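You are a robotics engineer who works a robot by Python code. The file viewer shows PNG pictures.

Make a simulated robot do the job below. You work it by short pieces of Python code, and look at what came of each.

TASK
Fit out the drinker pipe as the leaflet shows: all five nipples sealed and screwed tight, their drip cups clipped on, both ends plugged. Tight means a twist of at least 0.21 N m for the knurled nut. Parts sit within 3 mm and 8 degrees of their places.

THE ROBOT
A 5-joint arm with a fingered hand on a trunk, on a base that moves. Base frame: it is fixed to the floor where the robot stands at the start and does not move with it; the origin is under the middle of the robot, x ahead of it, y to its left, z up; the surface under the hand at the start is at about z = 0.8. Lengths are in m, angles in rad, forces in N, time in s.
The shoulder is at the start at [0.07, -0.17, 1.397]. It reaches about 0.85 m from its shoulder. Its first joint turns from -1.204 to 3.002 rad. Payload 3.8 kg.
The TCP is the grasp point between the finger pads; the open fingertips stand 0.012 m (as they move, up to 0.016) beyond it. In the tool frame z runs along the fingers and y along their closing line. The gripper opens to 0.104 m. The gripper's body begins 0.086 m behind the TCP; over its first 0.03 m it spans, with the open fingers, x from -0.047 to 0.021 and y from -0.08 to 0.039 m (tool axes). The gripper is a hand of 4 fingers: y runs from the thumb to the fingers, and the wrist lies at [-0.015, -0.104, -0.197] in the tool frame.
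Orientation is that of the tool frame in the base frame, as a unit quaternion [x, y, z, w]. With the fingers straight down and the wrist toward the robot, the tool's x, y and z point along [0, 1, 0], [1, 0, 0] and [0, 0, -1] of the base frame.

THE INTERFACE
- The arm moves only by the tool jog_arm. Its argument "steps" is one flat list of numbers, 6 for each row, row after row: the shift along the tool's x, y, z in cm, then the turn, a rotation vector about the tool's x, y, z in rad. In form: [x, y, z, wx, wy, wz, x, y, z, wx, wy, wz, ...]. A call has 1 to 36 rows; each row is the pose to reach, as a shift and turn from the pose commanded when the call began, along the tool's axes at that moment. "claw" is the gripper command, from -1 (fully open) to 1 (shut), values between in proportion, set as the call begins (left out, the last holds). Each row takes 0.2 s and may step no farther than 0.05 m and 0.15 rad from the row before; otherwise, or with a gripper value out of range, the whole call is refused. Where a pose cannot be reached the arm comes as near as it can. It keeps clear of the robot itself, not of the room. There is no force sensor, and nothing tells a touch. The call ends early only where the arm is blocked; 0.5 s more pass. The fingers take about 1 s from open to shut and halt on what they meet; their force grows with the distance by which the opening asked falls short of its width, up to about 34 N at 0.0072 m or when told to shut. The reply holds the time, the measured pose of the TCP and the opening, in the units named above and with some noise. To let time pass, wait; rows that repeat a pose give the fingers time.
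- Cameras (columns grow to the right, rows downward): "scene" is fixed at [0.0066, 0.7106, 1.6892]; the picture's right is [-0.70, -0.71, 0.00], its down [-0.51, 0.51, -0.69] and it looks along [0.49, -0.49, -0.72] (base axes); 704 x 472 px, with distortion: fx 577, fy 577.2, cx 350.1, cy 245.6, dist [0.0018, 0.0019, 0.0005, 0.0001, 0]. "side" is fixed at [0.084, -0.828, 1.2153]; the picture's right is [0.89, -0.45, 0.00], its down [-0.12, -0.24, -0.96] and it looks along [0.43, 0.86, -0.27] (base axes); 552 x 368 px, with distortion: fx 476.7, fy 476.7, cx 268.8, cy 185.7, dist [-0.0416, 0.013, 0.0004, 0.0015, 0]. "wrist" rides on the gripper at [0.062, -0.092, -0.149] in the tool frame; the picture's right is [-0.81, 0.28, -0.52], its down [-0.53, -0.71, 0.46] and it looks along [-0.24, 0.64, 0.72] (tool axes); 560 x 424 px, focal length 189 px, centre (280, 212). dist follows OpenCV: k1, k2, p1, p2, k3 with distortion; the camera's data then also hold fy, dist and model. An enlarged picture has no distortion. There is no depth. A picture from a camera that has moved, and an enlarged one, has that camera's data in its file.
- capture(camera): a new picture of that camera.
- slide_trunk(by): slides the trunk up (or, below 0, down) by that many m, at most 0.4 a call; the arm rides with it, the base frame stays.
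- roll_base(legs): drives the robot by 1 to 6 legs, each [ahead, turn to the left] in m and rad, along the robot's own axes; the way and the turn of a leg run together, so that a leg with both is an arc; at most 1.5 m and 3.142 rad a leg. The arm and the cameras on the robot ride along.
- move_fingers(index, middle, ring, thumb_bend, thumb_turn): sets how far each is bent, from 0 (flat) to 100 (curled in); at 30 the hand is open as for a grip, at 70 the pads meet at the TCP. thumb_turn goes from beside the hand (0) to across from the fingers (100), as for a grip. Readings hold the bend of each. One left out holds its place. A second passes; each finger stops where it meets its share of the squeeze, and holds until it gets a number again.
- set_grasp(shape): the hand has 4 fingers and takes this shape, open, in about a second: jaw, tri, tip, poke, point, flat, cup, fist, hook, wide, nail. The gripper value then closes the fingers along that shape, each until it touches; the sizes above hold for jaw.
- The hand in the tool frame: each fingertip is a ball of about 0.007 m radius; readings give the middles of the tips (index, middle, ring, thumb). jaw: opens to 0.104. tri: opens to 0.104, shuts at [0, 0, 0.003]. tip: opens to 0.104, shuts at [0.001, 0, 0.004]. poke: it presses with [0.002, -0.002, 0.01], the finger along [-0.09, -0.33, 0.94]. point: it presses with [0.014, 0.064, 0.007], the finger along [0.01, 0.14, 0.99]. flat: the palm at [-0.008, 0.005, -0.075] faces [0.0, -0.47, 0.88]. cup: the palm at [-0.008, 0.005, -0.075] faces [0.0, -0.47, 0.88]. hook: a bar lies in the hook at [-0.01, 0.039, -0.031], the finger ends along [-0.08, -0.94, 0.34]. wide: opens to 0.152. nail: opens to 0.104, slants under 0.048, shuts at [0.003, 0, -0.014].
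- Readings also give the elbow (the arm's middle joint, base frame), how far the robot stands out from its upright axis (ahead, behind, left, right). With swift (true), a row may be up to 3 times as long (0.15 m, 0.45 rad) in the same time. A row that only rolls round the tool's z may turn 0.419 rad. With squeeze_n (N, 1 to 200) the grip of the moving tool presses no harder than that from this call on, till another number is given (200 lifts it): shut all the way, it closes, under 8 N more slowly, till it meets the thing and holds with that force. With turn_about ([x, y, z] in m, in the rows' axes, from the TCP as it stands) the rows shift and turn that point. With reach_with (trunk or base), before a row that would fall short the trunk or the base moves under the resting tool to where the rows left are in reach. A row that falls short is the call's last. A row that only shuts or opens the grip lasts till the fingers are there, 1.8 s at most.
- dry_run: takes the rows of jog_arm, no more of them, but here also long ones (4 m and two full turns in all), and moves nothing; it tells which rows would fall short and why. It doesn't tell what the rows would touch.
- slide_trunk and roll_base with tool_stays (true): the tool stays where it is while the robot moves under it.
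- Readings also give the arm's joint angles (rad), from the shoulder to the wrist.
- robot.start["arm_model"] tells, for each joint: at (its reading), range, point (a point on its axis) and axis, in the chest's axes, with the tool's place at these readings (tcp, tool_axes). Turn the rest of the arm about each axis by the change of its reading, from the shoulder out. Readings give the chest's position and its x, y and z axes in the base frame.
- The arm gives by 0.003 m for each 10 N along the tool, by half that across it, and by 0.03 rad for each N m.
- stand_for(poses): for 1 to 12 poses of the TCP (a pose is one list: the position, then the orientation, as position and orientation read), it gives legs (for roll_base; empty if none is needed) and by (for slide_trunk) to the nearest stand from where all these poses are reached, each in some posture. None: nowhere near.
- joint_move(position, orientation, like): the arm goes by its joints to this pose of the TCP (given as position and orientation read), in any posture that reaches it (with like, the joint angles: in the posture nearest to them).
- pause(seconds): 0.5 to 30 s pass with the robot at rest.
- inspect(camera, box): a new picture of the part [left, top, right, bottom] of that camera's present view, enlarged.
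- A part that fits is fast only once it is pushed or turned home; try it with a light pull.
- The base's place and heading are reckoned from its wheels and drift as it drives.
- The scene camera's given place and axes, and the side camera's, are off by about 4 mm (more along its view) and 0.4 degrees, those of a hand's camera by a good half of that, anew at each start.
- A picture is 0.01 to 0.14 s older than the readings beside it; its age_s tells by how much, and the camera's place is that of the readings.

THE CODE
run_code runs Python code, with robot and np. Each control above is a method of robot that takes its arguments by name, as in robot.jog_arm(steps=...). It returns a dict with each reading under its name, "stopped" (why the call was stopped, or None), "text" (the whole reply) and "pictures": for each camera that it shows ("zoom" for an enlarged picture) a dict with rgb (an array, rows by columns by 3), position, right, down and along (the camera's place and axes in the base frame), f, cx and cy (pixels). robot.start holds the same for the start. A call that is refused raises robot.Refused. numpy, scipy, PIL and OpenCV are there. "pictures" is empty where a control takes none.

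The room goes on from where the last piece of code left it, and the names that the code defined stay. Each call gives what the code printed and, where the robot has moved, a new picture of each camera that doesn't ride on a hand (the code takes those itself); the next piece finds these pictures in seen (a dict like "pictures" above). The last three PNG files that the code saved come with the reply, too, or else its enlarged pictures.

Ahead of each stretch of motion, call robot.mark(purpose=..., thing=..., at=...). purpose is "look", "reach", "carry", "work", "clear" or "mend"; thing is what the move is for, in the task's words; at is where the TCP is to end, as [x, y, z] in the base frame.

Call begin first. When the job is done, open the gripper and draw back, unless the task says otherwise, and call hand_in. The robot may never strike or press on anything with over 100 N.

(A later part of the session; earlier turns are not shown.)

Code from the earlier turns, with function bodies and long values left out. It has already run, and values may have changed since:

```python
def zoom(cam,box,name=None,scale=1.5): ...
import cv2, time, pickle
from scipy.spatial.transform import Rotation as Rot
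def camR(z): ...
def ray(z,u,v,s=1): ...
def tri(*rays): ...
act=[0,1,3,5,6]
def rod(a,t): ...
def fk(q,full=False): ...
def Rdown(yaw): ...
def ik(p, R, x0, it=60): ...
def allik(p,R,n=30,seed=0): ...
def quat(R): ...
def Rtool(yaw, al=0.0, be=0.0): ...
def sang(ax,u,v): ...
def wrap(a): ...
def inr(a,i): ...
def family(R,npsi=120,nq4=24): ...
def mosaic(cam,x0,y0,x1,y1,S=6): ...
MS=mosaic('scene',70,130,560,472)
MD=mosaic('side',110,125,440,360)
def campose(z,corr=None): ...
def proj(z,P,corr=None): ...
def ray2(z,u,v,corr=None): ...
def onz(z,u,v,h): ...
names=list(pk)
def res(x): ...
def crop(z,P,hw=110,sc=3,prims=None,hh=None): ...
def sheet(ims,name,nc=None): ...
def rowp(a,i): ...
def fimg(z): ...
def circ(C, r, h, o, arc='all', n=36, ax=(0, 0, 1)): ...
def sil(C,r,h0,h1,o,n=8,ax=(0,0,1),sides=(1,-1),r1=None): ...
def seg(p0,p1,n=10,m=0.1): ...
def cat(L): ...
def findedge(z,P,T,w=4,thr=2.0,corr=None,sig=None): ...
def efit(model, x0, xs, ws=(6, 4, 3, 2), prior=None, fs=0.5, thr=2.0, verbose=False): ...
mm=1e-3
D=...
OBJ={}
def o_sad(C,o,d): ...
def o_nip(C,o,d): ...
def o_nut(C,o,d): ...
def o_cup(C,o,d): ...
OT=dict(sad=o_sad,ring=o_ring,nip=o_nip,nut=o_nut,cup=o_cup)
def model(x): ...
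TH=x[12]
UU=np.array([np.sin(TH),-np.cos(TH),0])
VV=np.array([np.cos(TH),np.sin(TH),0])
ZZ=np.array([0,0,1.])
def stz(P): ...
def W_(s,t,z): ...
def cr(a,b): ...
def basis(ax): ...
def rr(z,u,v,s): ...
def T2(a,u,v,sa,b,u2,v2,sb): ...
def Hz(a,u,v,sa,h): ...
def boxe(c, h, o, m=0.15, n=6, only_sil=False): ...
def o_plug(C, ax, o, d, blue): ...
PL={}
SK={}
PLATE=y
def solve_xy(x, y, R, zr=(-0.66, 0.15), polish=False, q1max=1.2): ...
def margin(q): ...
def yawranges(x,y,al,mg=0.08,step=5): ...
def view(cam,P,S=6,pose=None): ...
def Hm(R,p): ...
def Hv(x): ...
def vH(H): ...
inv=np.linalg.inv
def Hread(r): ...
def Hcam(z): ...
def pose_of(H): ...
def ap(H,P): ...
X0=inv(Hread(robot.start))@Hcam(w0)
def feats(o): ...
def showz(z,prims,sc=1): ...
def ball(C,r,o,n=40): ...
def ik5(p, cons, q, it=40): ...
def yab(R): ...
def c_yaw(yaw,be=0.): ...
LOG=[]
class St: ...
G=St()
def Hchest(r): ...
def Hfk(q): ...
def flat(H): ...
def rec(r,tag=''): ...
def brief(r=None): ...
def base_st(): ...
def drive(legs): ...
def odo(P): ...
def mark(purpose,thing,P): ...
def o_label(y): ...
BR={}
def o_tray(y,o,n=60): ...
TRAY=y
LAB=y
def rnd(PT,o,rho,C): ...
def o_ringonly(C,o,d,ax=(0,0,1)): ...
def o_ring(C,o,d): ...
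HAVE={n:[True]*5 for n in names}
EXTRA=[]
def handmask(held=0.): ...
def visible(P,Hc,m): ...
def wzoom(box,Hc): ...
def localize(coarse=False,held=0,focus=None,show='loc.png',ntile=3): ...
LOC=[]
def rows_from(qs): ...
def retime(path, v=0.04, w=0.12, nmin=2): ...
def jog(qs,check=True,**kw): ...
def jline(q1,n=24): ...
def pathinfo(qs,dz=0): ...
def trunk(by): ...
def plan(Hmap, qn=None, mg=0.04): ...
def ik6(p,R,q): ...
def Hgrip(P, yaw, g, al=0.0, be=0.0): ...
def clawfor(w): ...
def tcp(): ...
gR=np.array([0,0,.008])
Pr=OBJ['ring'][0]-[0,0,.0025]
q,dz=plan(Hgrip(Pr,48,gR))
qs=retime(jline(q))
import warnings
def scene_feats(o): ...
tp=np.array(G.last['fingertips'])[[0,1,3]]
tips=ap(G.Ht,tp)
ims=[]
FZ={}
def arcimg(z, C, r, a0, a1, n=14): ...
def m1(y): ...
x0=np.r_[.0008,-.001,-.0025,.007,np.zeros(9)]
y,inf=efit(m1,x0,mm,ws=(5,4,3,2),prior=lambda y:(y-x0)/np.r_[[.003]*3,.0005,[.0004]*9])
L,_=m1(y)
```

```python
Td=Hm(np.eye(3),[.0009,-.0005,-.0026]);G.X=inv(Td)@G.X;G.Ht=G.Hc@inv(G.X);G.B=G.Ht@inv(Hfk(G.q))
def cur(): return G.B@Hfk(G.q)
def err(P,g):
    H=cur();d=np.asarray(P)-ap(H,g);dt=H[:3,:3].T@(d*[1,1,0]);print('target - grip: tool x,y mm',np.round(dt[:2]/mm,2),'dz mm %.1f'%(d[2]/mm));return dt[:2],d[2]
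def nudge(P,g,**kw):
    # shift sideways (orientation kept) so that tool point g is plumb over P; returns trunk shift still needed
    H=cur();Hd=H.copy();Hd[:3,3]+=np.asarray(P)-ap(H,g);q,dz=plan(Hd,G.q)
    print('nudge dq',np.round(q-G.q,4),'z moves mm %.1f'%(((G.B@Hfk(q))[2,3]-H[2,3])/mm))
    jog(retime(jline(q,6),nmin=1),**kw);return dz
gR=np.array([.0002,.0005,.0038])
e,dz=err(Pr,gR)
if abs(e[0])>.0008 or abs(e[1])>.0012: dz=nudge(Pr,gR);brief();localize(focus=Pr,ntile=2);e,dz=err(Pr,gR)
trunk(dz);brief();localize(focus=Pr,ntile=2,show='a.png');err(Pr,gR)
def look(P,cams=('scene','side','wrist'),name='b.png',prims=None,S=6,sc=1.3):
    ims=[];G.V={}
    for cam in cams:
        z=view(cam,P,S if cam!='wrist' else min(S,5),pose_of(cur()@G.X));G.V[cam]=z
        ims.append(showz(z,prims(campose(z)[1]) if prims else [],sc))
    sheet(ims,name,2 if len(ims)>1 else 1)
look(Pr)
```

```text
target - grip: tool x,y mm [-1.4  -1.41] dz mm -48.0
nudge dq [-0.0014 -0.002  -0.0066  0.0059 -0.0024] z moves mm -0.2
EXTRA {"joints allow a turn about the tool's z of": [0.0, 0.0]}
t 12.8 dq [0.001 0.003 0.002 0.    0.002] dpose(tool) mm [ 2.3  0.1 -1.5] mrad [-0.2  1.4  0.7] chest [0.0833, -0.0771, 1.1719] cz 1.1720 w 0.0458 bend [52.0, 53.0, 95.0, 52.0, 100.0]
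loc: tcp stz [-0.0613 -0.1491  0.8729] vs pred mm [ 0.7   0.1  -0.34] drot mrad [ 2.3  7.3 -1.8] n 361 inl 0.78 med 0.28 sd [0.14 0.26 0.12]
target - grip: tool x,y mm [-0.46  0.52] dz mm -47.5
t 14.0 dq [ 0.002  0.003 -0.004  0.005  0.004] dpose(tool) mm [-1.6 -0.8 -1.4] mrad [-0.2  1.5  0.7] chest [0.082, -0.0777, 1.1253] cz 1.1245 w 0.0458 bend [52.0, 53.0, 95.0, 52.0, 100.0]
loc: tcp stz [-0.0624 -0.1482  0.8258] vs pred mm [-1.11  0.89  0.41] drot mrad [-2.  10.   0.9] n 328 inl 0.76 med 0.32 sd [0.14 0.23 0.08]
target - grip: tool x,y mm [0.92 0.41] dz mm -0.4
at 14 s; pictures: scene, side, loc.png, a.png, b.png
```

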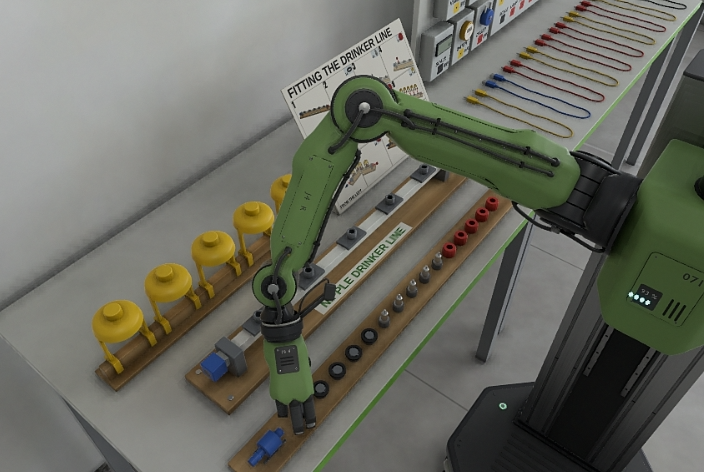

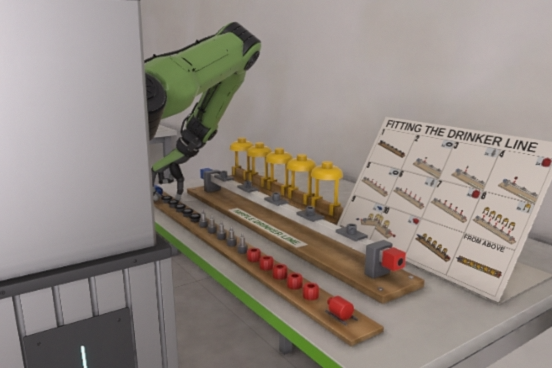

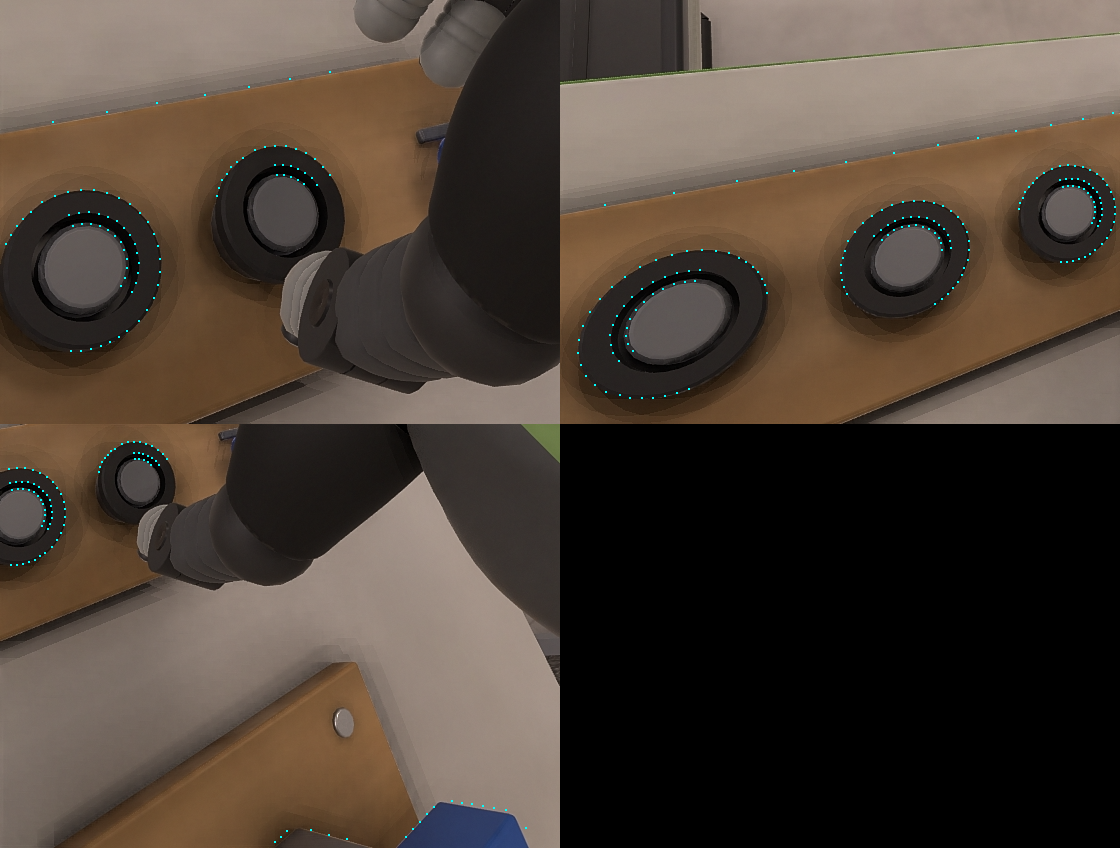

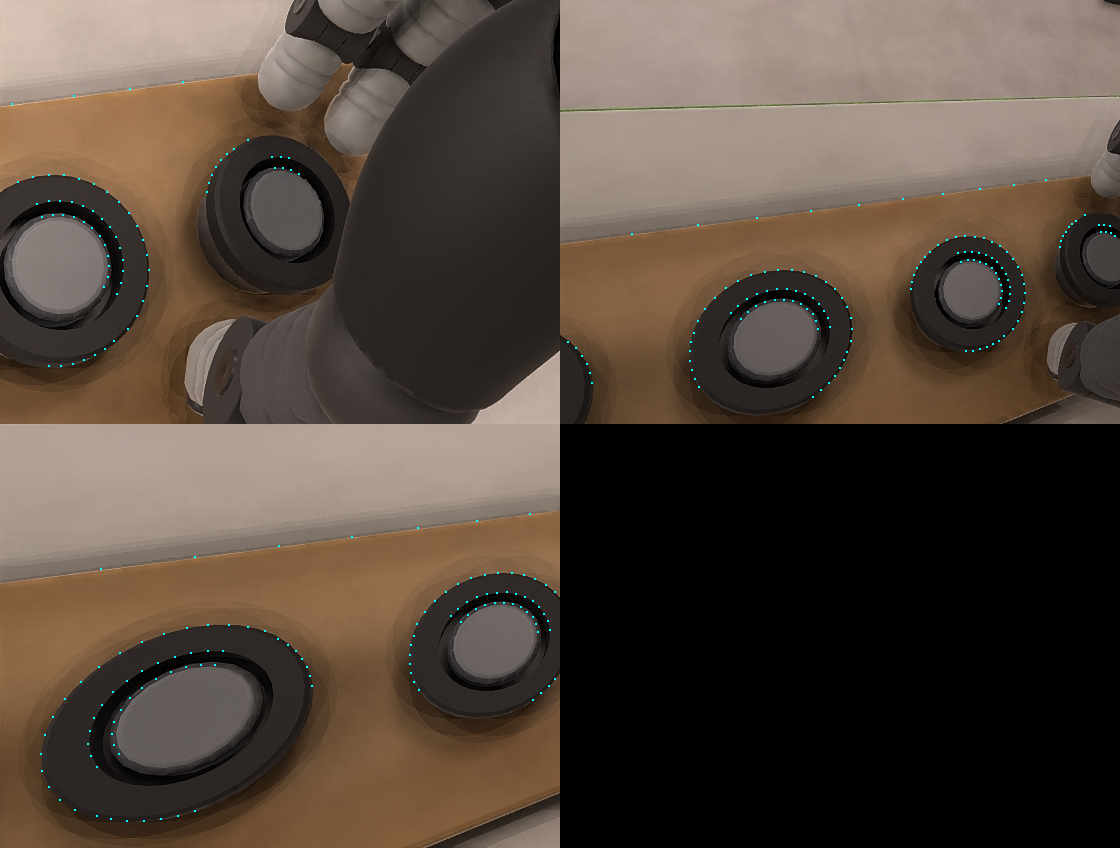

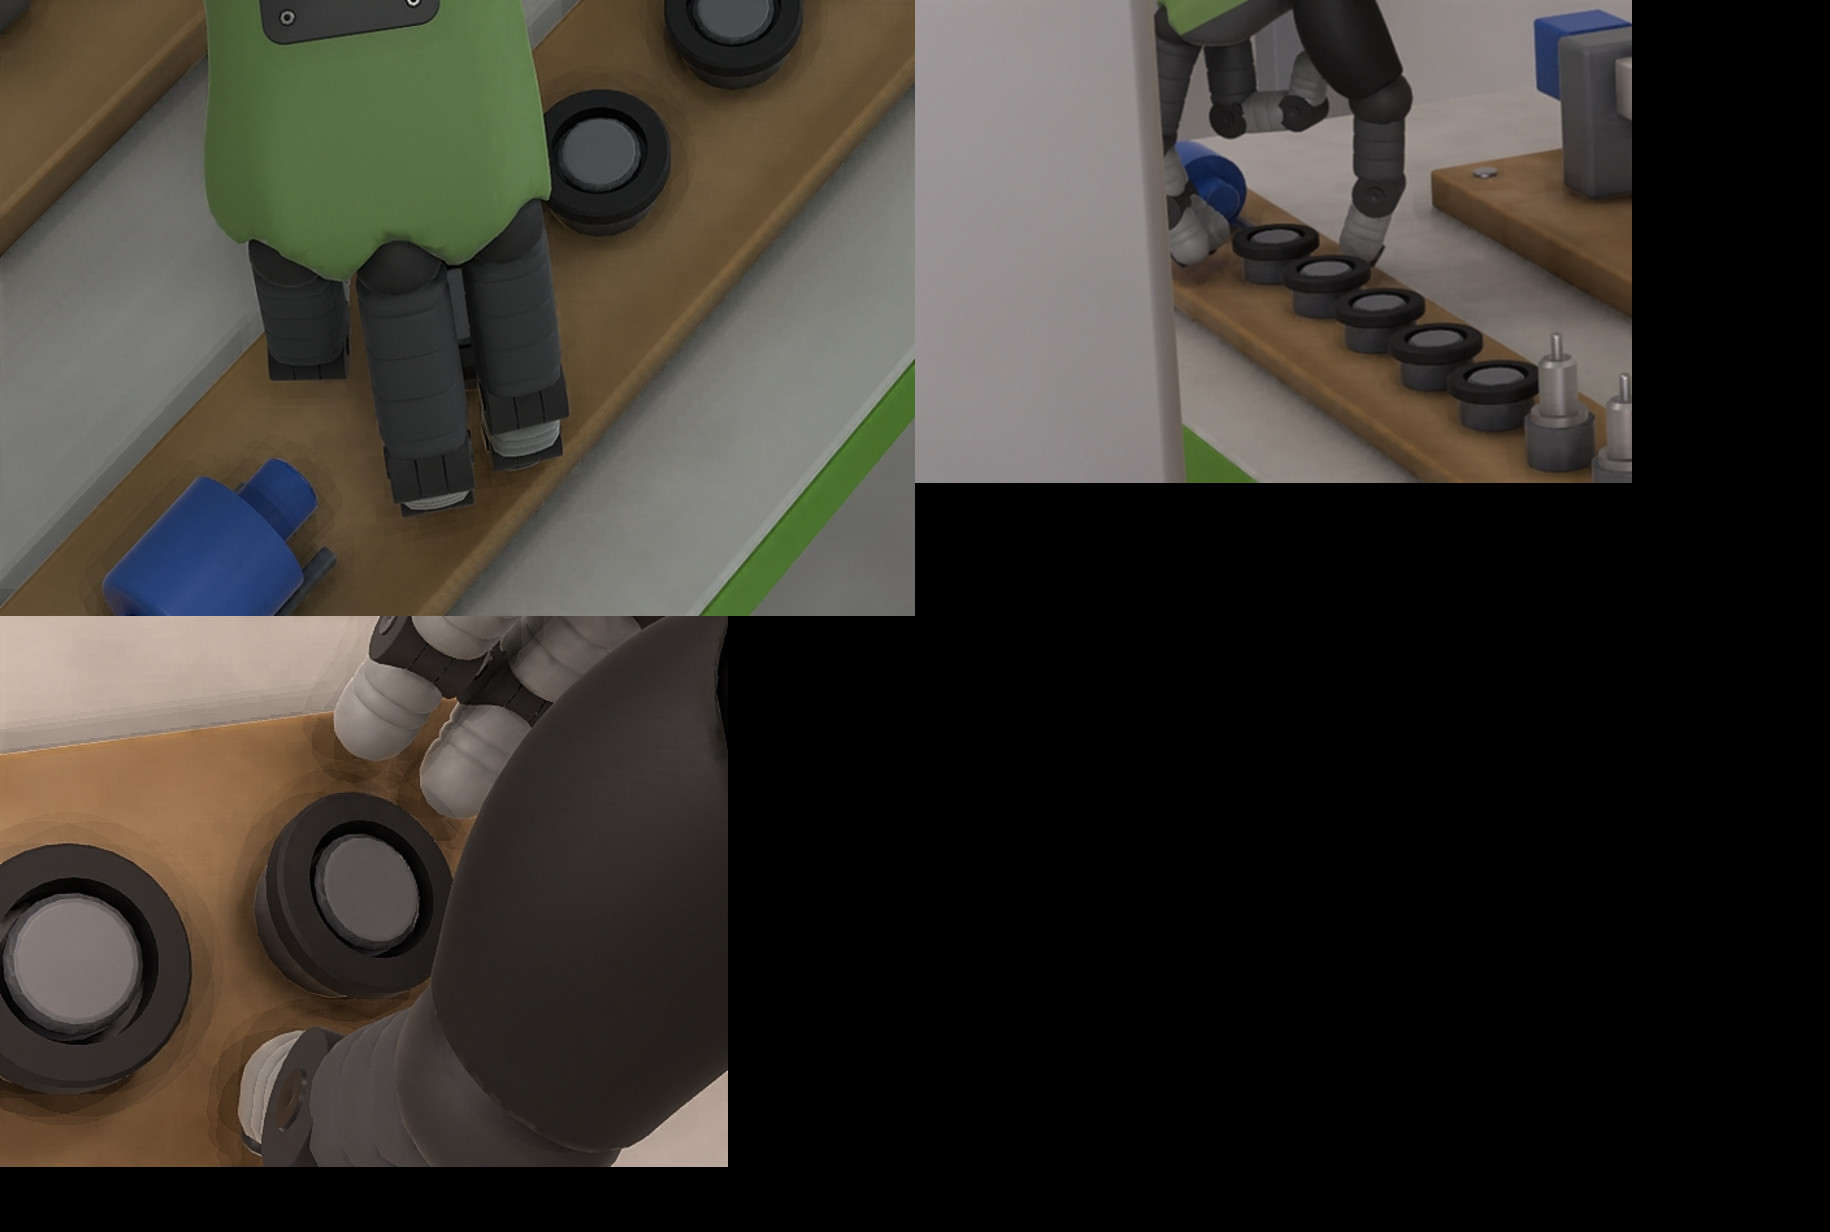

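```python
for tag,q,cz,r in LOG: print(tag,r['time'],r['position'],r['orientation'],np.array(r['joint angles'])[act],r['chest position'],r['elbow'],r['robot x, y, heading'])
for l in LOC:
    Ht=l['Hc']@inv(G.X);Hg=l['given']@inv(X0)
    print('map tcp',Ht[:3,3],'given-cam tcp',Hg[:3,3],'diff',np.round((Ht[:3,3]-Hg[:3,3])/mm,2),'rot',np.round(Rot.from_matrix(Ht[:3,:3]@Hg[:3,:3].T).as_rotvec()*1e3,1),'rot vs cmd',np.round(Rot.from_matrix(Hg[:3,:3]@(flat(Hchest(l['last']))@Hfk(l['q']))[:3,:3].T).as_rotvec()*1e3,1))
print(Hread(G.last)[:3,3]);print(robot.capture(camera='wrist')['pictures']['wrist']['position'],robot.capture(camera='wrist')['pictures']['wrist']['position'])
```

```text
0.9 [0.4597, -0.4075, 1.0286] [0.707, 0.707, 0.0, 0.0] [-0.925  2.03   1.878 -0.307  2.03 ] [0.0004, -0.0005, 1.396] [0.2083, -0.4725, 1.4653] [0.0009, -0.0029, -0.002]
drive 7.0 [0.4238, 0.4332, 1.028] [-0.069, 0.998, -0.001, -0.001] [-0.925  2.032  1.878 -0.307  2.032] [0.0833, -0.0772, 1.3975] [0.5223, 0.1928, 1.4621] [0.0859, -0.0801, 1.708]
jog 9.3 [0.3925, 0.4438, 1.0978] [-0.467, 0.884, 0.0, 0.0] [-0.799  2.112  1.658  0.461  1.459] [0.0831, -0.0786, 1.397] [0.5095, 0.1976, 1.4976] [0.0859, -0.08, 1.708]
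trunk 12.3 [0.3922, 0.445, 0.8745] [-0.467, 0.884, 0.0, 0.0] [-0.798  2.114  1.66   0.461  1.461] [0.0832, -0.0771, 1.1719] [0.5107, 0.1988, 1.2743] [0.0859, -0.08, 1.708]
jog 12.8 [0.3921, 0.4439, 0.8741] [-0.467, 0.884, 0.0, 0.0] [-0.799  2.112  1.655  0.464  1.459] [0.0833, -0.0771, 1.1719] [0.5107, 0.1988, 1.2743] [0.0859, -0.08, 1.708]
trunk 14.0 [0.3938, 0.446, 0.8275] [-0.467, 0.884, 0.0, 0.0] [-0.798  2.112  1.649  0.469  1.461] [0.082, -0.0777, 1.1253] [0.5108, 0.1979, 1.2245] [0.0859, -0.08, 1.708]
map tcp [0.4294 0.429  1.0269] given-cam tcp [0.4223 0.4357 1.0288] diff [ 7.06 -6.7  -1.82] rot [ 0.6  0.7 -8.4] rot vs cmd [-1.7  0.4  0.5]
map tcp [0.3971 0.4402 0.8735] given-cam tcp [0.3913 0.4455 0.8754] diff [ 5.85 -5.26 -1.85] rot [-4.5  0.1 -5.6] rot vs cmd [0.5 1.  0.9]
map tcp [0.3971 0.4403 0.8734] given-cam tcp [0.3913 0.4455 0.8754] diff [ 5.85 -5.2  -1.94] rot [-5.4  0.3 -6.3] rot vs cmd [0.5 1.  0.9]
map tcp [0.3993 0.44   0.8729] given-cam tcp [0.3924 0.4441 0.8756] diff [ 6.91 -4.16 -2.78] rot [-0.   7.4 -7.9] rot vs cmd [-2.7  1.2  0.6]
map tcp [0.4    0.4412 0.8258] given-cam tcp [0.3947 0.445  0.8281] diff [ 5.33 -3.78 -2.3 ] rot [-2.6 18.  -5.9] rot vs cmd [-2.1  0.6 -0.5]
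[0.3938 0.446  0.8275]
[0.436  0.3427 0.9779] [0.436  0.3427 0.9779]
at 14 s; pictures: none, as the robot has not moved
```

```python
def rbox(c,h,rho,o,m=0.12,step=0.006,axes=(0,1,2),nobottom=False,nmax=80):
    A=np.array([UU,VV,ZZ]);d=A@(o-c);L=[];h=np.array(h)-rho
    for k in axes:
        i,j=[a for a in range(3) if a!=k]
        for si in(1,-1):
            for sj in(1,-1):
                if nobottom and j==2 and sj<0: continue
                vi=d[i]*si>h[i]+rho;vj=d[j]*sj>h[j]+rho
                if vi!=vj:
                    b=c+si*h[i]*A[i]+sj*h[j]*A[j];n=int(np.clip(2*round(h[k]*(1-2*m),3)/step,2,nmax))
                    L.append(rnd(seg(b-h[k]*A[k],b+h[k]*A[k],NFIX.get((round(m,3),step,k),n) if False else NN(h[k],step,nmax),m),o,rho,c))
    return cat(L) if L else (np.zeros((0,3)),np.zeros((0,3)))
def NN(h,step,nmax): return 2 if h<0.006 else 6 if h<0.04 else nmax
BOX={}
def fitbox(name,c,h,rho,multi=(0,),**kw):
    x0=np.r_[c,h,rho];sg=np.r_[[.001]*3,[.0005]*3,.0007]
    f=lambda y:([(z,)+cat([rbox(W_(y[0]+ds,y[1],y[2]),y[3:6],y[6],campose(z)[1],**kw) for ds in multi]) for z in(MS,MD)],None)
    y,inf=efit(f,x0,mm,ws=(4,3,2),prior=lambda y:(y-x0)/sg);inf.pop('sd');print(name,y,inf);BOX[name]=(y,multi,kw)
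fitbox('tray',[.259,-.15,.804],[.459,.035,.005],.002,m=.02,nobottom=True,axes=(0,1))
fitbox('board',[.26,0,.807],[.40,.055,.008],.002,m=.02,nobottom=True,axes=(0,1))
fitbox('skL',[-.110,0,.8595],[.015,.015,.015],.0015)
fitbox('skR',[.630,0,.8595],[.015,.015,.015],.0015)
fitbox('brL',[-.074,0,.845],[.011,.024,.0315],.002,nobottom=True)
fitbox('brR',[.594,0,.845],[.011,.024,.0315],.002,nobottom=True)
fitbox('plate',[0,0,.8720],[.029,.016,.0035],.001,multi=(0,.13,.26,.39),nobottom=True)
fitbox('pipe',[.065,0,.8595],[.032,.011,.011],.0015,multi=(0,.13,.26,.39),axes=(0,))
BOX['plate']=(BOX['plate'][0],(0,.13,.26,.39,.52),BOX['plate'][2])
def boxes(o): return [rbox(W_(y[0]+ds,y[1],y[2]),y[3:6],y[6],o,**kw) for y,multi,kw in BOX.values() for ds in multi]
def scene_feats(o):
    Q=boxes(o)
    for n in names:
        for i in range(5):
            far=np.hypot(*(OBJ[n][i]-o)[:2])
            if HAVE[n][i] and (far>0.03 or n=='ring'): Q.append(OT[n](OBJ[n][i],o,D[n]))
            elif n=='nut' and HAVE[n][i]: Q.append(circ(OBJ[n][i],D[n][0]*mm,0,o,'all',24))
            elif n=='nip' and far>0.03: Q+=[circ(OBJ[n][i],D[n][2]*mm,D[n][3]*mm,o,'near',16),sil(OBJ[n][i],D[n][2]*mm,-.030,-.039,o,6)]
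    for n,ax in(('blue',UU),('red',-UU)):
        if HAVE['plug'][n]: Q.append(o_plug(PL[n][:3],ax,o,PL[n][3:]/mm,0))
    Q.append(o_label(LAB));Q+=[f(o) for f in EXTRA]
    return cat(Q)
def handmask(held=0.):
    m=np.zeros((424,560),np.uint8)
    cv2.fillPoly(m,[(np.array([(790,390),(870,385),(1150,460),(1400,380),(1400,1060),(1160,1060),(1015,820),(915,755),(860,665),(800,710),(715,680),(712,590),(770,510),(770,440)])/2.5).astype(np.int32)],255)
    zc=dict(Rw=G.X[:3,:3].T,pw=G.X[:3,3],f=189.2,cx=280,cy=212);tp=proj(zc,np.array(G.last['fingertips'])).astype(int)
    cv2.line(m,(305,268),tuple(map(int,tp[3])),255,30)
    for k in(0,1): cv2.line(m,(312,180),tuple(map(int,tp[k])),255,22)
    if held: cv2.circle(m,tuple(map(int,proj(zc,[0,0,.006])[0])),int(held),255,-1)
    return m
def localize(coarse=False,held=0,focus=None,show='loc.png',ntile=2,tsig=0.001,quiet=False):
    Hc=G.B@Hfk(G.q)@G.X;m=handmask(held)
    w=robot.capture(camera='wrist')['pictures']['wrist'];w['cam']='wrist';w['blur']=0.6;G.w=w
    P,T=scene_feats(Hc[:3,3]);ok,uv=visible(P,Hc,m);P,T=P[ok],T[ok]
    if coarse:
        I=cv2.GaussianBlur(fimg(w),(0,0),0.7);gx=cv2.Sobel(I,cv2.CV_32F,1,0)/8;gy=cv2.Sobel(I,cv2.CV_32F,0,1)/8;w['Rw'],w['pw']=pose_of(Hc)
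        t=proj(w,P+1e-4*T)-proj(w,P);t/=np.linalg.norm(t,axis=1)[:,None];best=(-1,)
        for a in np.arange(-.016,.0161,.0008):
            for b in np.arange(-.016,.0161,.0008):
                u=np.clip(np.round(proj(w,P-[a,b,0])),0,[559,423]).astype(int)
                sc_=np.minimum(np.linalg.norm(-gx[u[:,1],u[:,0]]*t[:,1:2]+gy[u[:,1],u[:,0]]*t[:,0:1],axis=1),15).mean()
                if sc_>best[0]: best=(sc_,a,b)
        Hc=Hm(np.eye(3),[best[1],best[2],0])@Hc;print('coarse',np.round(best,4))
    Fi=inv(Hfk(G.q)@G.X)
    def fit(Zs,Hc,ws):
        P,T=scene_feats(Hc[:3,3]);ok,uv=visible(P,Hc,m);P,T=P[ok],T[ok];L=[]
        for z in Zs:
            z['Rw'],z['pw']=pose_of(Hc);u=proj(z,P);k=(u[:,0]>4)&(u[:,0]<556)&(u[:,1]>4)&(u[:,1]<420)
            if k.any(): L.append((z,P[k],T[k]))
        def m1(y):
            ps=pose_of(Hc@Hv(y))
            for z in Zs: z['Rw'],z['pw']=ps
            return L,None
        y,inf=efit(m1,np.zeros(6),mm,ws=ws,prior=lambda y:np.r_[y[:3]/0.01,y[3:]/0.004,(Hc@Hv(y)@Fi)[:2,2]/(tsig/3)]);m1(y);return Hc@Hv(y),inf,L
    Hc,inf,L=fit([w],Hc,(3,2.5,2))
    P,T=scene_feats(Hc[:3,3]);ok,uv=visible(P,Hc,m);uv=uv[ok];wt=1/(np.linalg.norm(P[ok]-Hc[:3,3],axis=1));Zs=[]
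    if focus is not None:
        Zs.append(view('wrist',focus,5,pose_of(Hc)))
    bw,bh=560/3,424/3
    for k in range(ntile):
        best=(0,)
        for x0 in np.linspace(0,560-bw,17):
            for y0 in np.linspace(0,424-bh,15):
                k_=(uv[:,0]>x0+3)&(uv[:,0]<x0+bw-3)&(uv[:,1]>y0+3)&(uv[:,1]<y0+bh-3)
                if wt[k_].sum()>best[0]: best=(wt[k_].sum(),x0,y0,k_)
        if best[0]==0: break
        wt=wt*~best[3];Zs.append(wzoom([best[1],best[2],best[1]+bw,best[2]+bh],Hc))
    Hc,inf,L=fit(Zs+[w],Hc,(5,3,2,2));G.Zs=Zs;G.inf=inf
    Ht=Hc@inv(G.X);pred=G.B@Hfk(G.q);G.Hc=Hc;G.Ht=Ht;G.B=Ht@inv(Hfk(G.q));d=Ht[:3,3]-pred[:3,3];G.dloc=d
    LOC.append(dict(q=G.q.copy(),cz=G.cz,Hc=Hc,last=LOG[-1][3],given=Hcam(w)))
    if not quiet: print('loc: tcp stz',stz(Ht[:3,3]),'vs pred mm',np.round([d@UU/mm,d@VV/mm,d[2]/mm],2),'dyaw %.1f tilt'%(Rot.from_matrix(Ht[:3,:3]@pred[:3,:3].T).as_rotvec()[2]*1e3),np.round(G.B[:2,2]*1e3,1),'n %d inl %.2f med %.2f'%(inf['n'],inf['inl'],inf['med']))
    if show: sheet([showz(z,[P]) for z,P,T in L],show,2)
    return Ht
Hc_=cur();G.B=flat(G.B);G.B[:3,3]+=Hc_[:3,3]-cur()[:3,3]
localize(focus=Pr,ntile=3,tsig=0.03,show=None);err(Pr,gR)
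localize(focus=Pr,ntile=3);err(Pr,gR)
```

```text
tray [ 0.2599 -0.1499  0.804   0.4594  0.035   0.005   0.0019] {'n': 153, 'tot': 172, 'inl': 0.9215686274509803, 'med': 0.19026321261434015}
board [0.26   0.0003 0.8073 0.3998 0.0551 0.0081 0.002 ] {'n': 175, 'tot': 320, 'inl': 0.8971428571428571, 'med': 0.1715589402702212}
skL [-0.11    0.0002  0.8596  0.0149  0.015   0.0149  0.0018] {'n': 61, 'tot': 72, 'inl': 0.9344262295081968, 'med': 0.1706962517555238}
skR [0.6301 0.0001 0.8596 0.0148 0.0148 0.0148 0.0018] {'n': 65, 'tot': 72, 'inl': 0.9538461538461539, 'med': 0.08554594333840676}
brL [-0.074  -0.0002  0.8449  0.0115  0.0237  0.0315  0.0019] {'n': 41, 'tot': 48, 'inl': 0.8536585365853658, 'med': 0.12139223177999177}
brR [ 0.5941 -0.0001  0.8448  0.0115  0.0238  0.0315  0.0021] {'n': 44, 'tot': 48, 'inl': 0.8181818181818182, 'med': 0.16927747219499556}
plate [0.     0.0001 0.8721 0.0292 0.0161 0.0035 0.0012] {'n': 125, 'tot': 128, 'inl': 0.88, 'med': 0.25073361285681767}
pipe [ 0.065  -0.      0.8598  0.032   0.011   0.0111  0.0015] {'n': 96, 'tot': 96, 'inl': 0.9895833333333334, 'med': 0.06977396067945789}
loc: tcp stz [-0.0624 -0.1483  0.8258] vs pred mm [-0.03 -0.15  0.03] dyaw 0.5 tilt [0.7 2.6] n 773 inl 0.80 med 0.27
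target - grip: tool x,y mm [0.89 0.33] dz mm -0.4
loc: tcp stz [-0.0624 -0.1484  0.8258] vs pred mm [ 0.   -0.01 -0.02] dyaw -0.2 tilt [0.7 1.2] n 771 inl 0.79 med 0.27
target - grip: tool x,y mm [0.88 0.32] dz mm -0.4
at 14 s; pictures: loc.png
```

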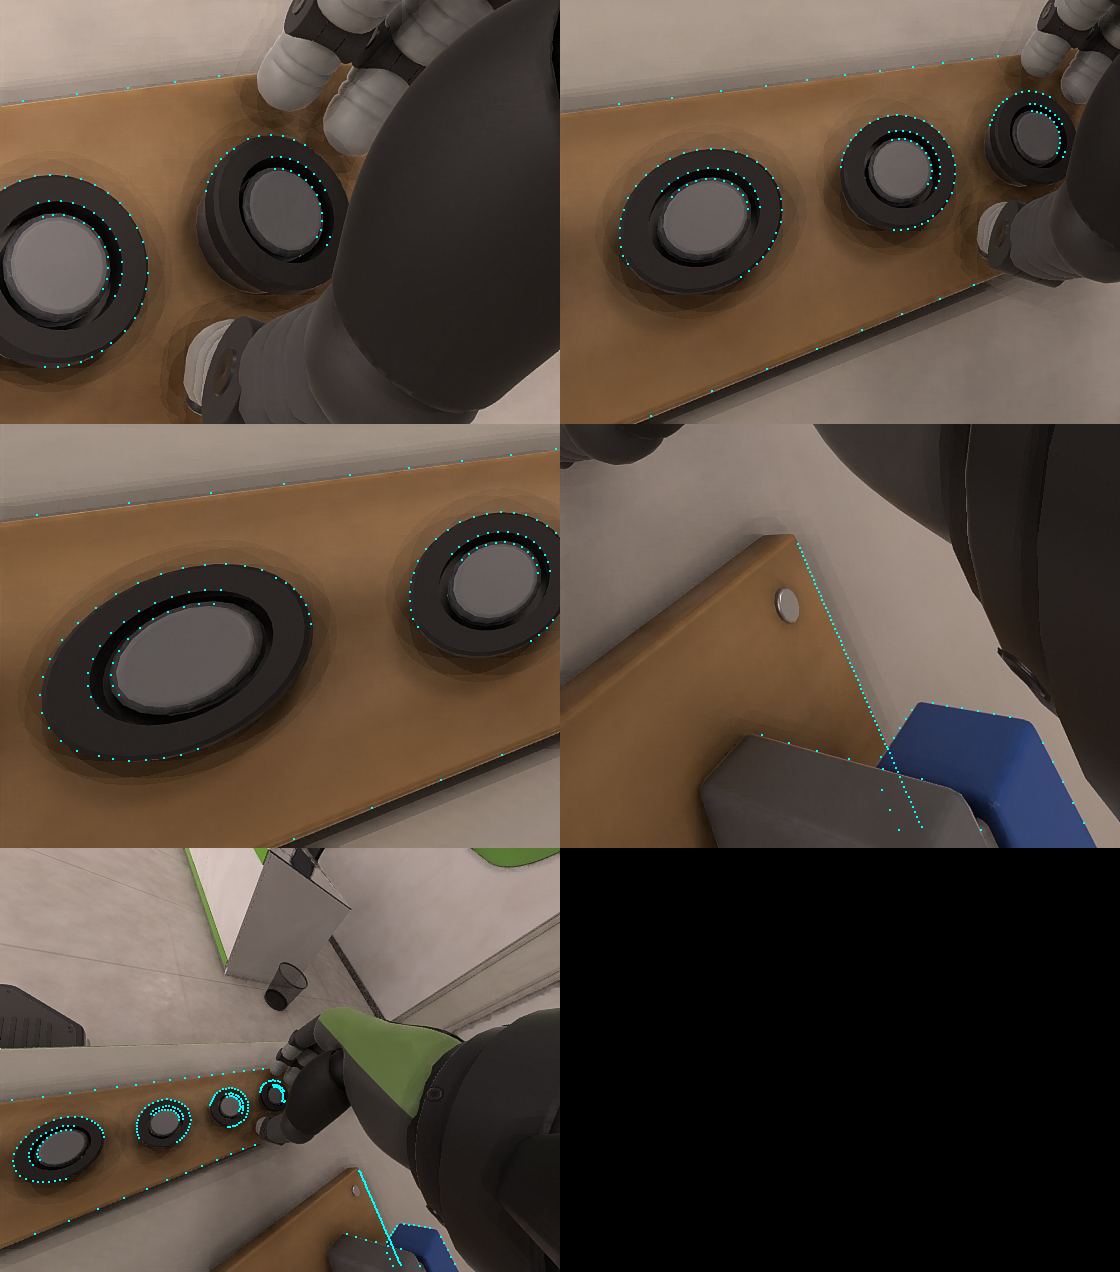

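```python
def NN(h,step,nmax): return 2 if h<0.006 else 6 if h<0.04 else 10 if h<0.1 else nmax
def grip(claw,sq=None):
    kw=dict(claw=claw)
    if sq: kw['squeeze_n']=sq
    r=rec(robot.jog_arm(steps=[0,0,0,0,0,0],**kw),'grip');print('grip t',r['time'],'w',r['grip_width'],'bend',r['bend'],'tips',r['fingertips']);return r
grip(1,8)
HAVE['ring'][0]=False
localize(focus=Pr,held=22,show=None);err(Pr,gR)
look(Pr,('side','wrist'),prims=lambda o:[o_ringonly(OBJ['ring'][0],o,D['ring'])[0]],sc=1.6)
```

```text
grip t 15.7 w 0.0249 bend [61.0, 63.0, 98.0, 59.0, 100.0] tips [[0.0088, 0.018, 0.0042], [-0.0091, 0.0167, 0.0035], [-0.0248, -0.007, -0.0599], [-0.0003, -0.0192, 0.002]]
loc: tcp stz [-0.0619 -0.1483  0.8254] vs pred mm [ 0.49  0.02 -0.43] dyaw -0.6 tilt [0.3 0.5] n 556 inl 0.75 med 0.35
target - grip: tool x,y mm [0.53 0.65] dz mm 0.0
at 16 s; pictures: scene, side, b.png
```

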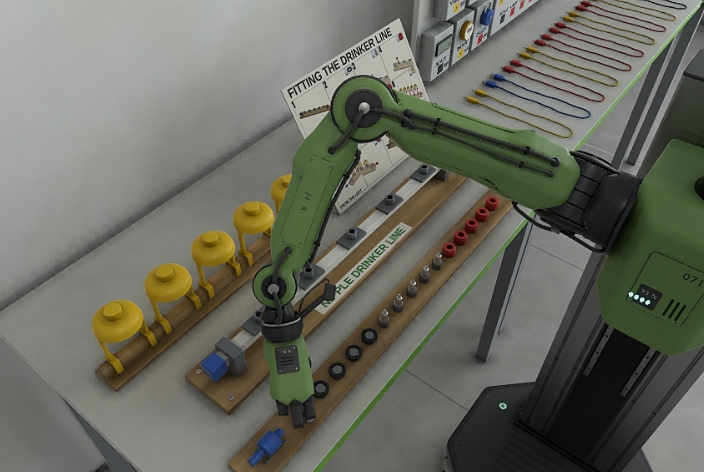

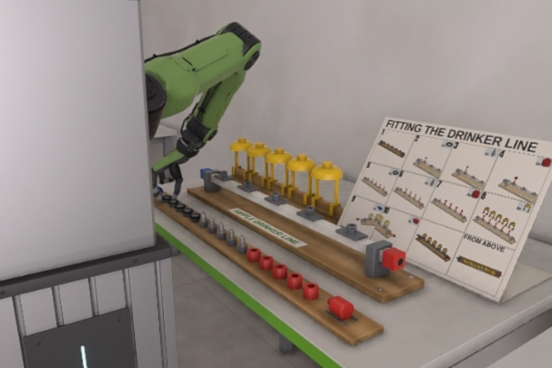

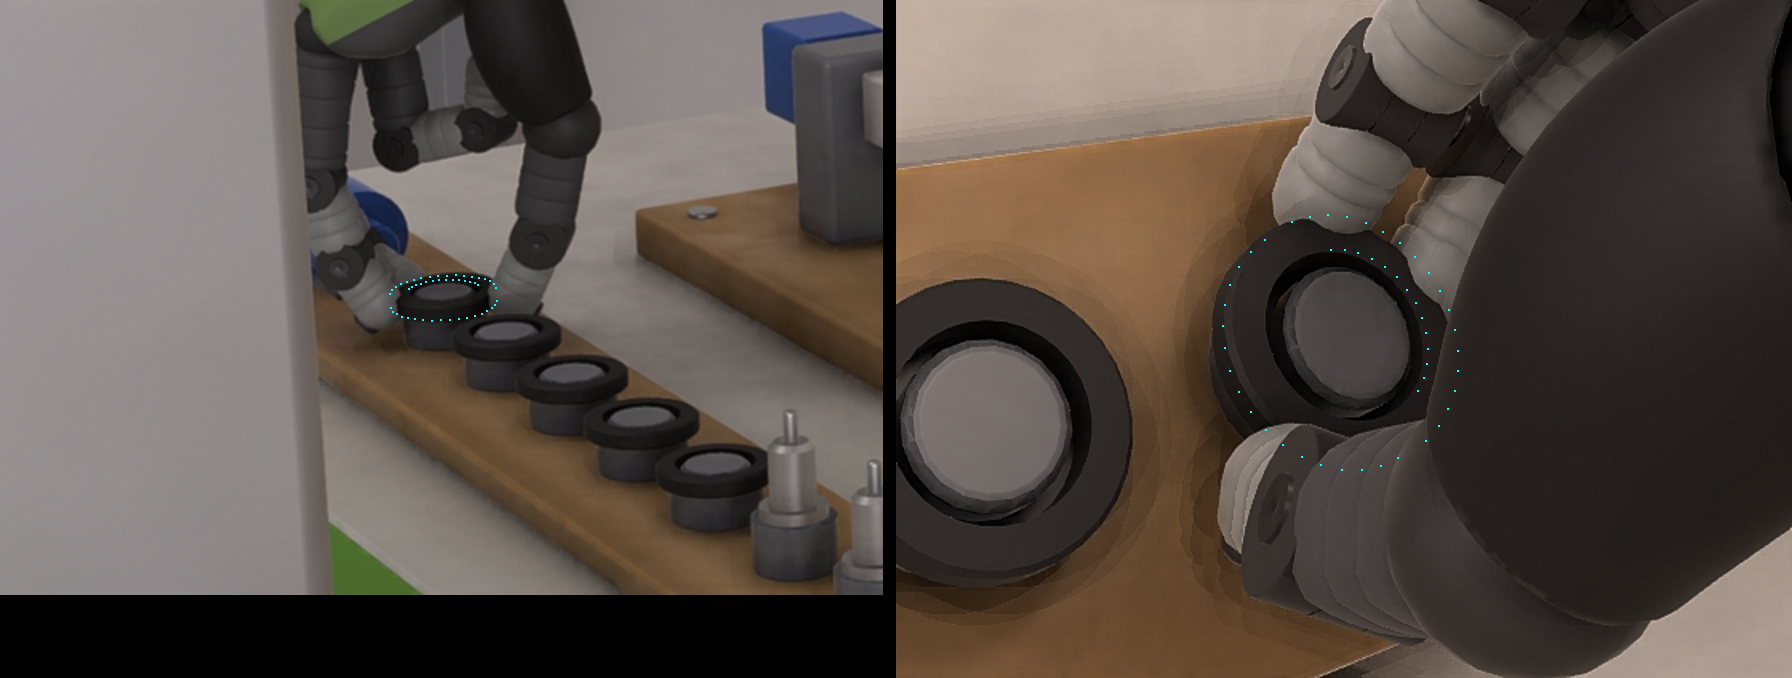

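```python
gH=np.array([.0012,-.0003,.0033])
Ps=OBJ['sad'][0]+[0,0,.0025]   # ring middle when its underside is level with the stub top
for yw in(30,40,48,55,62):
    s=plan(Hgrip(Ps,yw,gH));print(yw,s and (np.round(s[0],2),round(s[1],3)))
q,dz=plan(Hgrip(Ps,48,gH))
mark('carry','sealing ring 1',Ps-[0,0,.011])
trunk(dz+0.014);brief();print(G.last['fingertips'])
qs=retime(jline(q));pathinfo(qs)
def fit_held(outline,x0,sig,cams=('wrist',),name='b.png',ws=(8,6,4,3,2),sc=1.5,center=None,held=0,mask=True):
    # x: part origin in the tool frame (3) and lean about tool x,y (2); outline(C,ax,o)
    H=cur();C0=ap(H,x0[:3] if center is None else center);Zs=[view(c,C0,6,pose_of(H@G.X)) for c in cams];m=handmask();x0=np.array(x0,float)
    def geo(x):
        R=H[:3,:3]@Rot.from_rotvec([x[3],x[4],0]).as_matrix();return ap(H,x[:3]),R@G.up
    keep=[]
    for z in Zs:
        P,T=outline(*geo(x0),campose(z)[1]);keep.append(visible(P,H@G.X,m)[0] if z['cam']=='wrist' and mask else np.ones(len(P),bool))
    def m1(x):
        L=[]
        for z,k in zip(Zs,keep):
            P,T=outline(*geo(x),campose(z)[1]);L.append((z,P[k],T[k]))
        return L,None
    x,inf=efit(m1,x0,[mm]*3+[.03]*2,ws=ws,prior=lambda x:(x-x0)/np.array(sig));G.V=Zs
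    print('held: mm',np.round(x[:3]/mm,2),'lean deg',np.round(np.degrees(x[3:]),1),'n %d/%d inl %.2f'%(inf['n'],inf['tot'],inf['inl']),'sd',np.round(inf['sd']*1e3,2))
    if name: sheet([showz(z,[P],sc) for z,P,T in m1(x)[0]],name,2 if len(Zs)>1 else 1)
    return x
G.up=np.array([0,0,-1.])
ol_ring=lambda C,ax,o:cat([o_ringonly(C+.0025*ax,o,D['ring'],ax),circ(C+.0025*ax,.0106,-.0002,o,(-70,70),12,ax)])
xh=fit_held(ol_ring,np.r_[gH,0,0],[.002,.002,.001,.1,.1],('wrist','side'))
```

```text
30 (array([-0.92,  1.8 ,  1.33,  0.55,  1.39]), np.float64(0.145))
40 (array([-0.93,  1.85,  1.26,  0.72,  1.28]), np.float64(0.127))
48 (array([-0.94,  1.89,  1.2 ,  0.86,  1.2 ]), np.float64(0.112))
55 (array([-0.95,  1.92,  1.15,  0.97,  1.13]), np.float64(0.097))
62 (array([-0.97,  1.96,  1.1 ,  1.08,  1.06]), np.float64(0.083))
t 17.7 dq [0.001 0.001 0.    0.    0.   ] dpose(tool) mm [ 1.4 -0.5 -0.3] mrad [0.8 3.6 0.7] chest [0.084, -0.0775, 1.2498] cz 1.2500 w 0.0249 bend [61.0, 63.0, 100.0, 59.0, 100.0]
[[0.0088, 0.018, 0.0042], [-0.0091, 0.0167, 0.0035], [-0.0251, -0.0052, -0.0658], [-0.0003, -0.0192, 0.002]]
path n 6 z [0.945 0.936 0.926 0.918 0.912 0.91 ] max tilt 0.2
held: mm [1.48 0.66 4.8 ] lean deg [ 1.7 -2. ] n 66/75 inl 0.68 sd [0.05 0.09 0.05 5.67 4.8 ]
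at 18 s; pictures: scene, side, b.png
```

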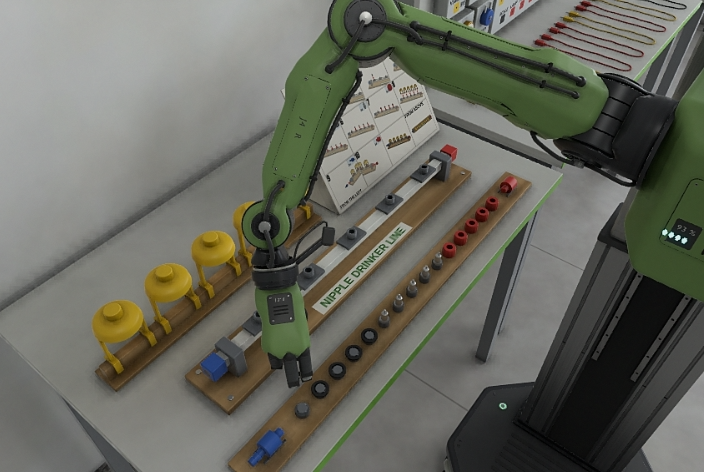

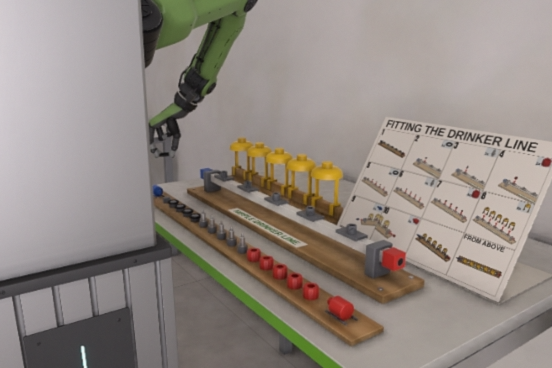

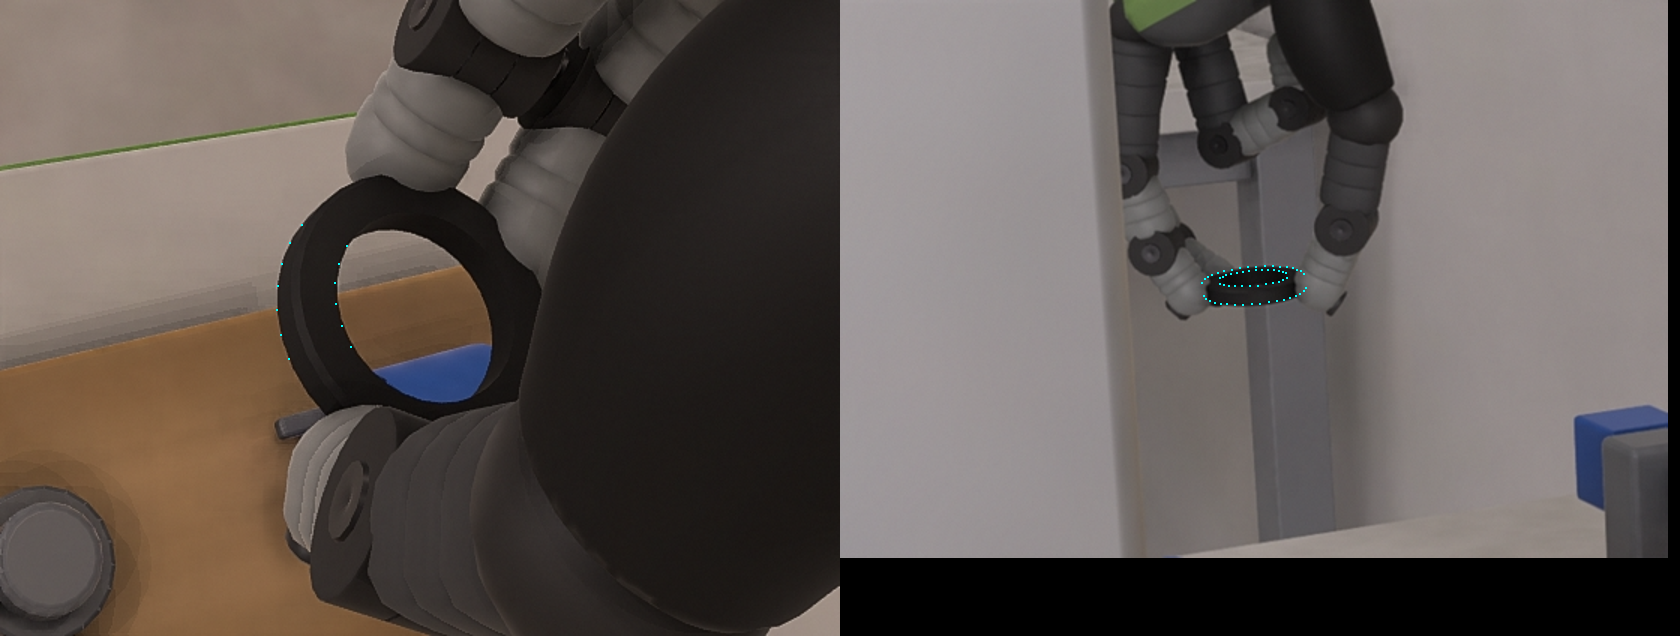

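```python
_jog=jog
robot.start["joints allow a turn about the tool's z of"]=None
def ol_ring(C,ax,o):
    c=C
    return cat([rnd(circ(C,.0116,.0015,o,(-75,75),18,ax),o,-.001,c) if False else circ(C,RI,.0022,o,(-75,75),18,ax),circ(C,RI,-.0022,o,(105,255),18,ax),rnd(circ(C,.0144,-.0015,o,(-50,45),14,ax),o,.001,c)])
RI=.0106
gH=xh[:3].copy()
q,dz=plan(Hgrip(Ps,48,gH));jog(retime(jline(q)));brief()
localize(focus=OBJ['sad'][0],held=24,show='a.png',ntile=3)
xh=fit_held(ol_ring,xh,[.002,.002,.001,.05,.05],('wrist',),mask=False);e,dz=err(Ps,xh[:3])
z=view('side',Ps+[0,0,.008]);C=ap(cur(),xh[:3]);showz(z,[o_ringonly(C+[0,0,.0025],campose(z)[1],D['ring'])[0],o_sad(OBJ['sad'][0],campose(z)[1],D['sad'])[0]],2).save('c.png')
```

```text
t 19.7 dq [0.002 0.001 0.    0.004 0.001] dpose(tool) mm [ 0.9  1.2 -1.1] mrad [-5.1  1.9 -3.1] chest [0.0838, -0.0777, 1.2494] cz 1.2500 w 0.0236 bend [62.0, 63.0, 100.0, 60.0, 100.0]
loc: tcp stz [ 0.0003 -0.0004  0.9104] vs pred mm [ 1.   -1.9  -0.01] dyaw 2.1 tilt [1.3 0.8] n 1247 inl 0.83 med 0.27
held: mm [ 1.38 -0.04  3.69] lean deg [ 1.6 -0.7] n 44/50 inl 0.77 sd [0.16 0.25 0.41 4.06 3.99]
target - grip: tool x,y mm [-1.91 -0.05] dz mm -13.7
at 20 s; pictures: scene, side, a.png, b.png, c.png
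```

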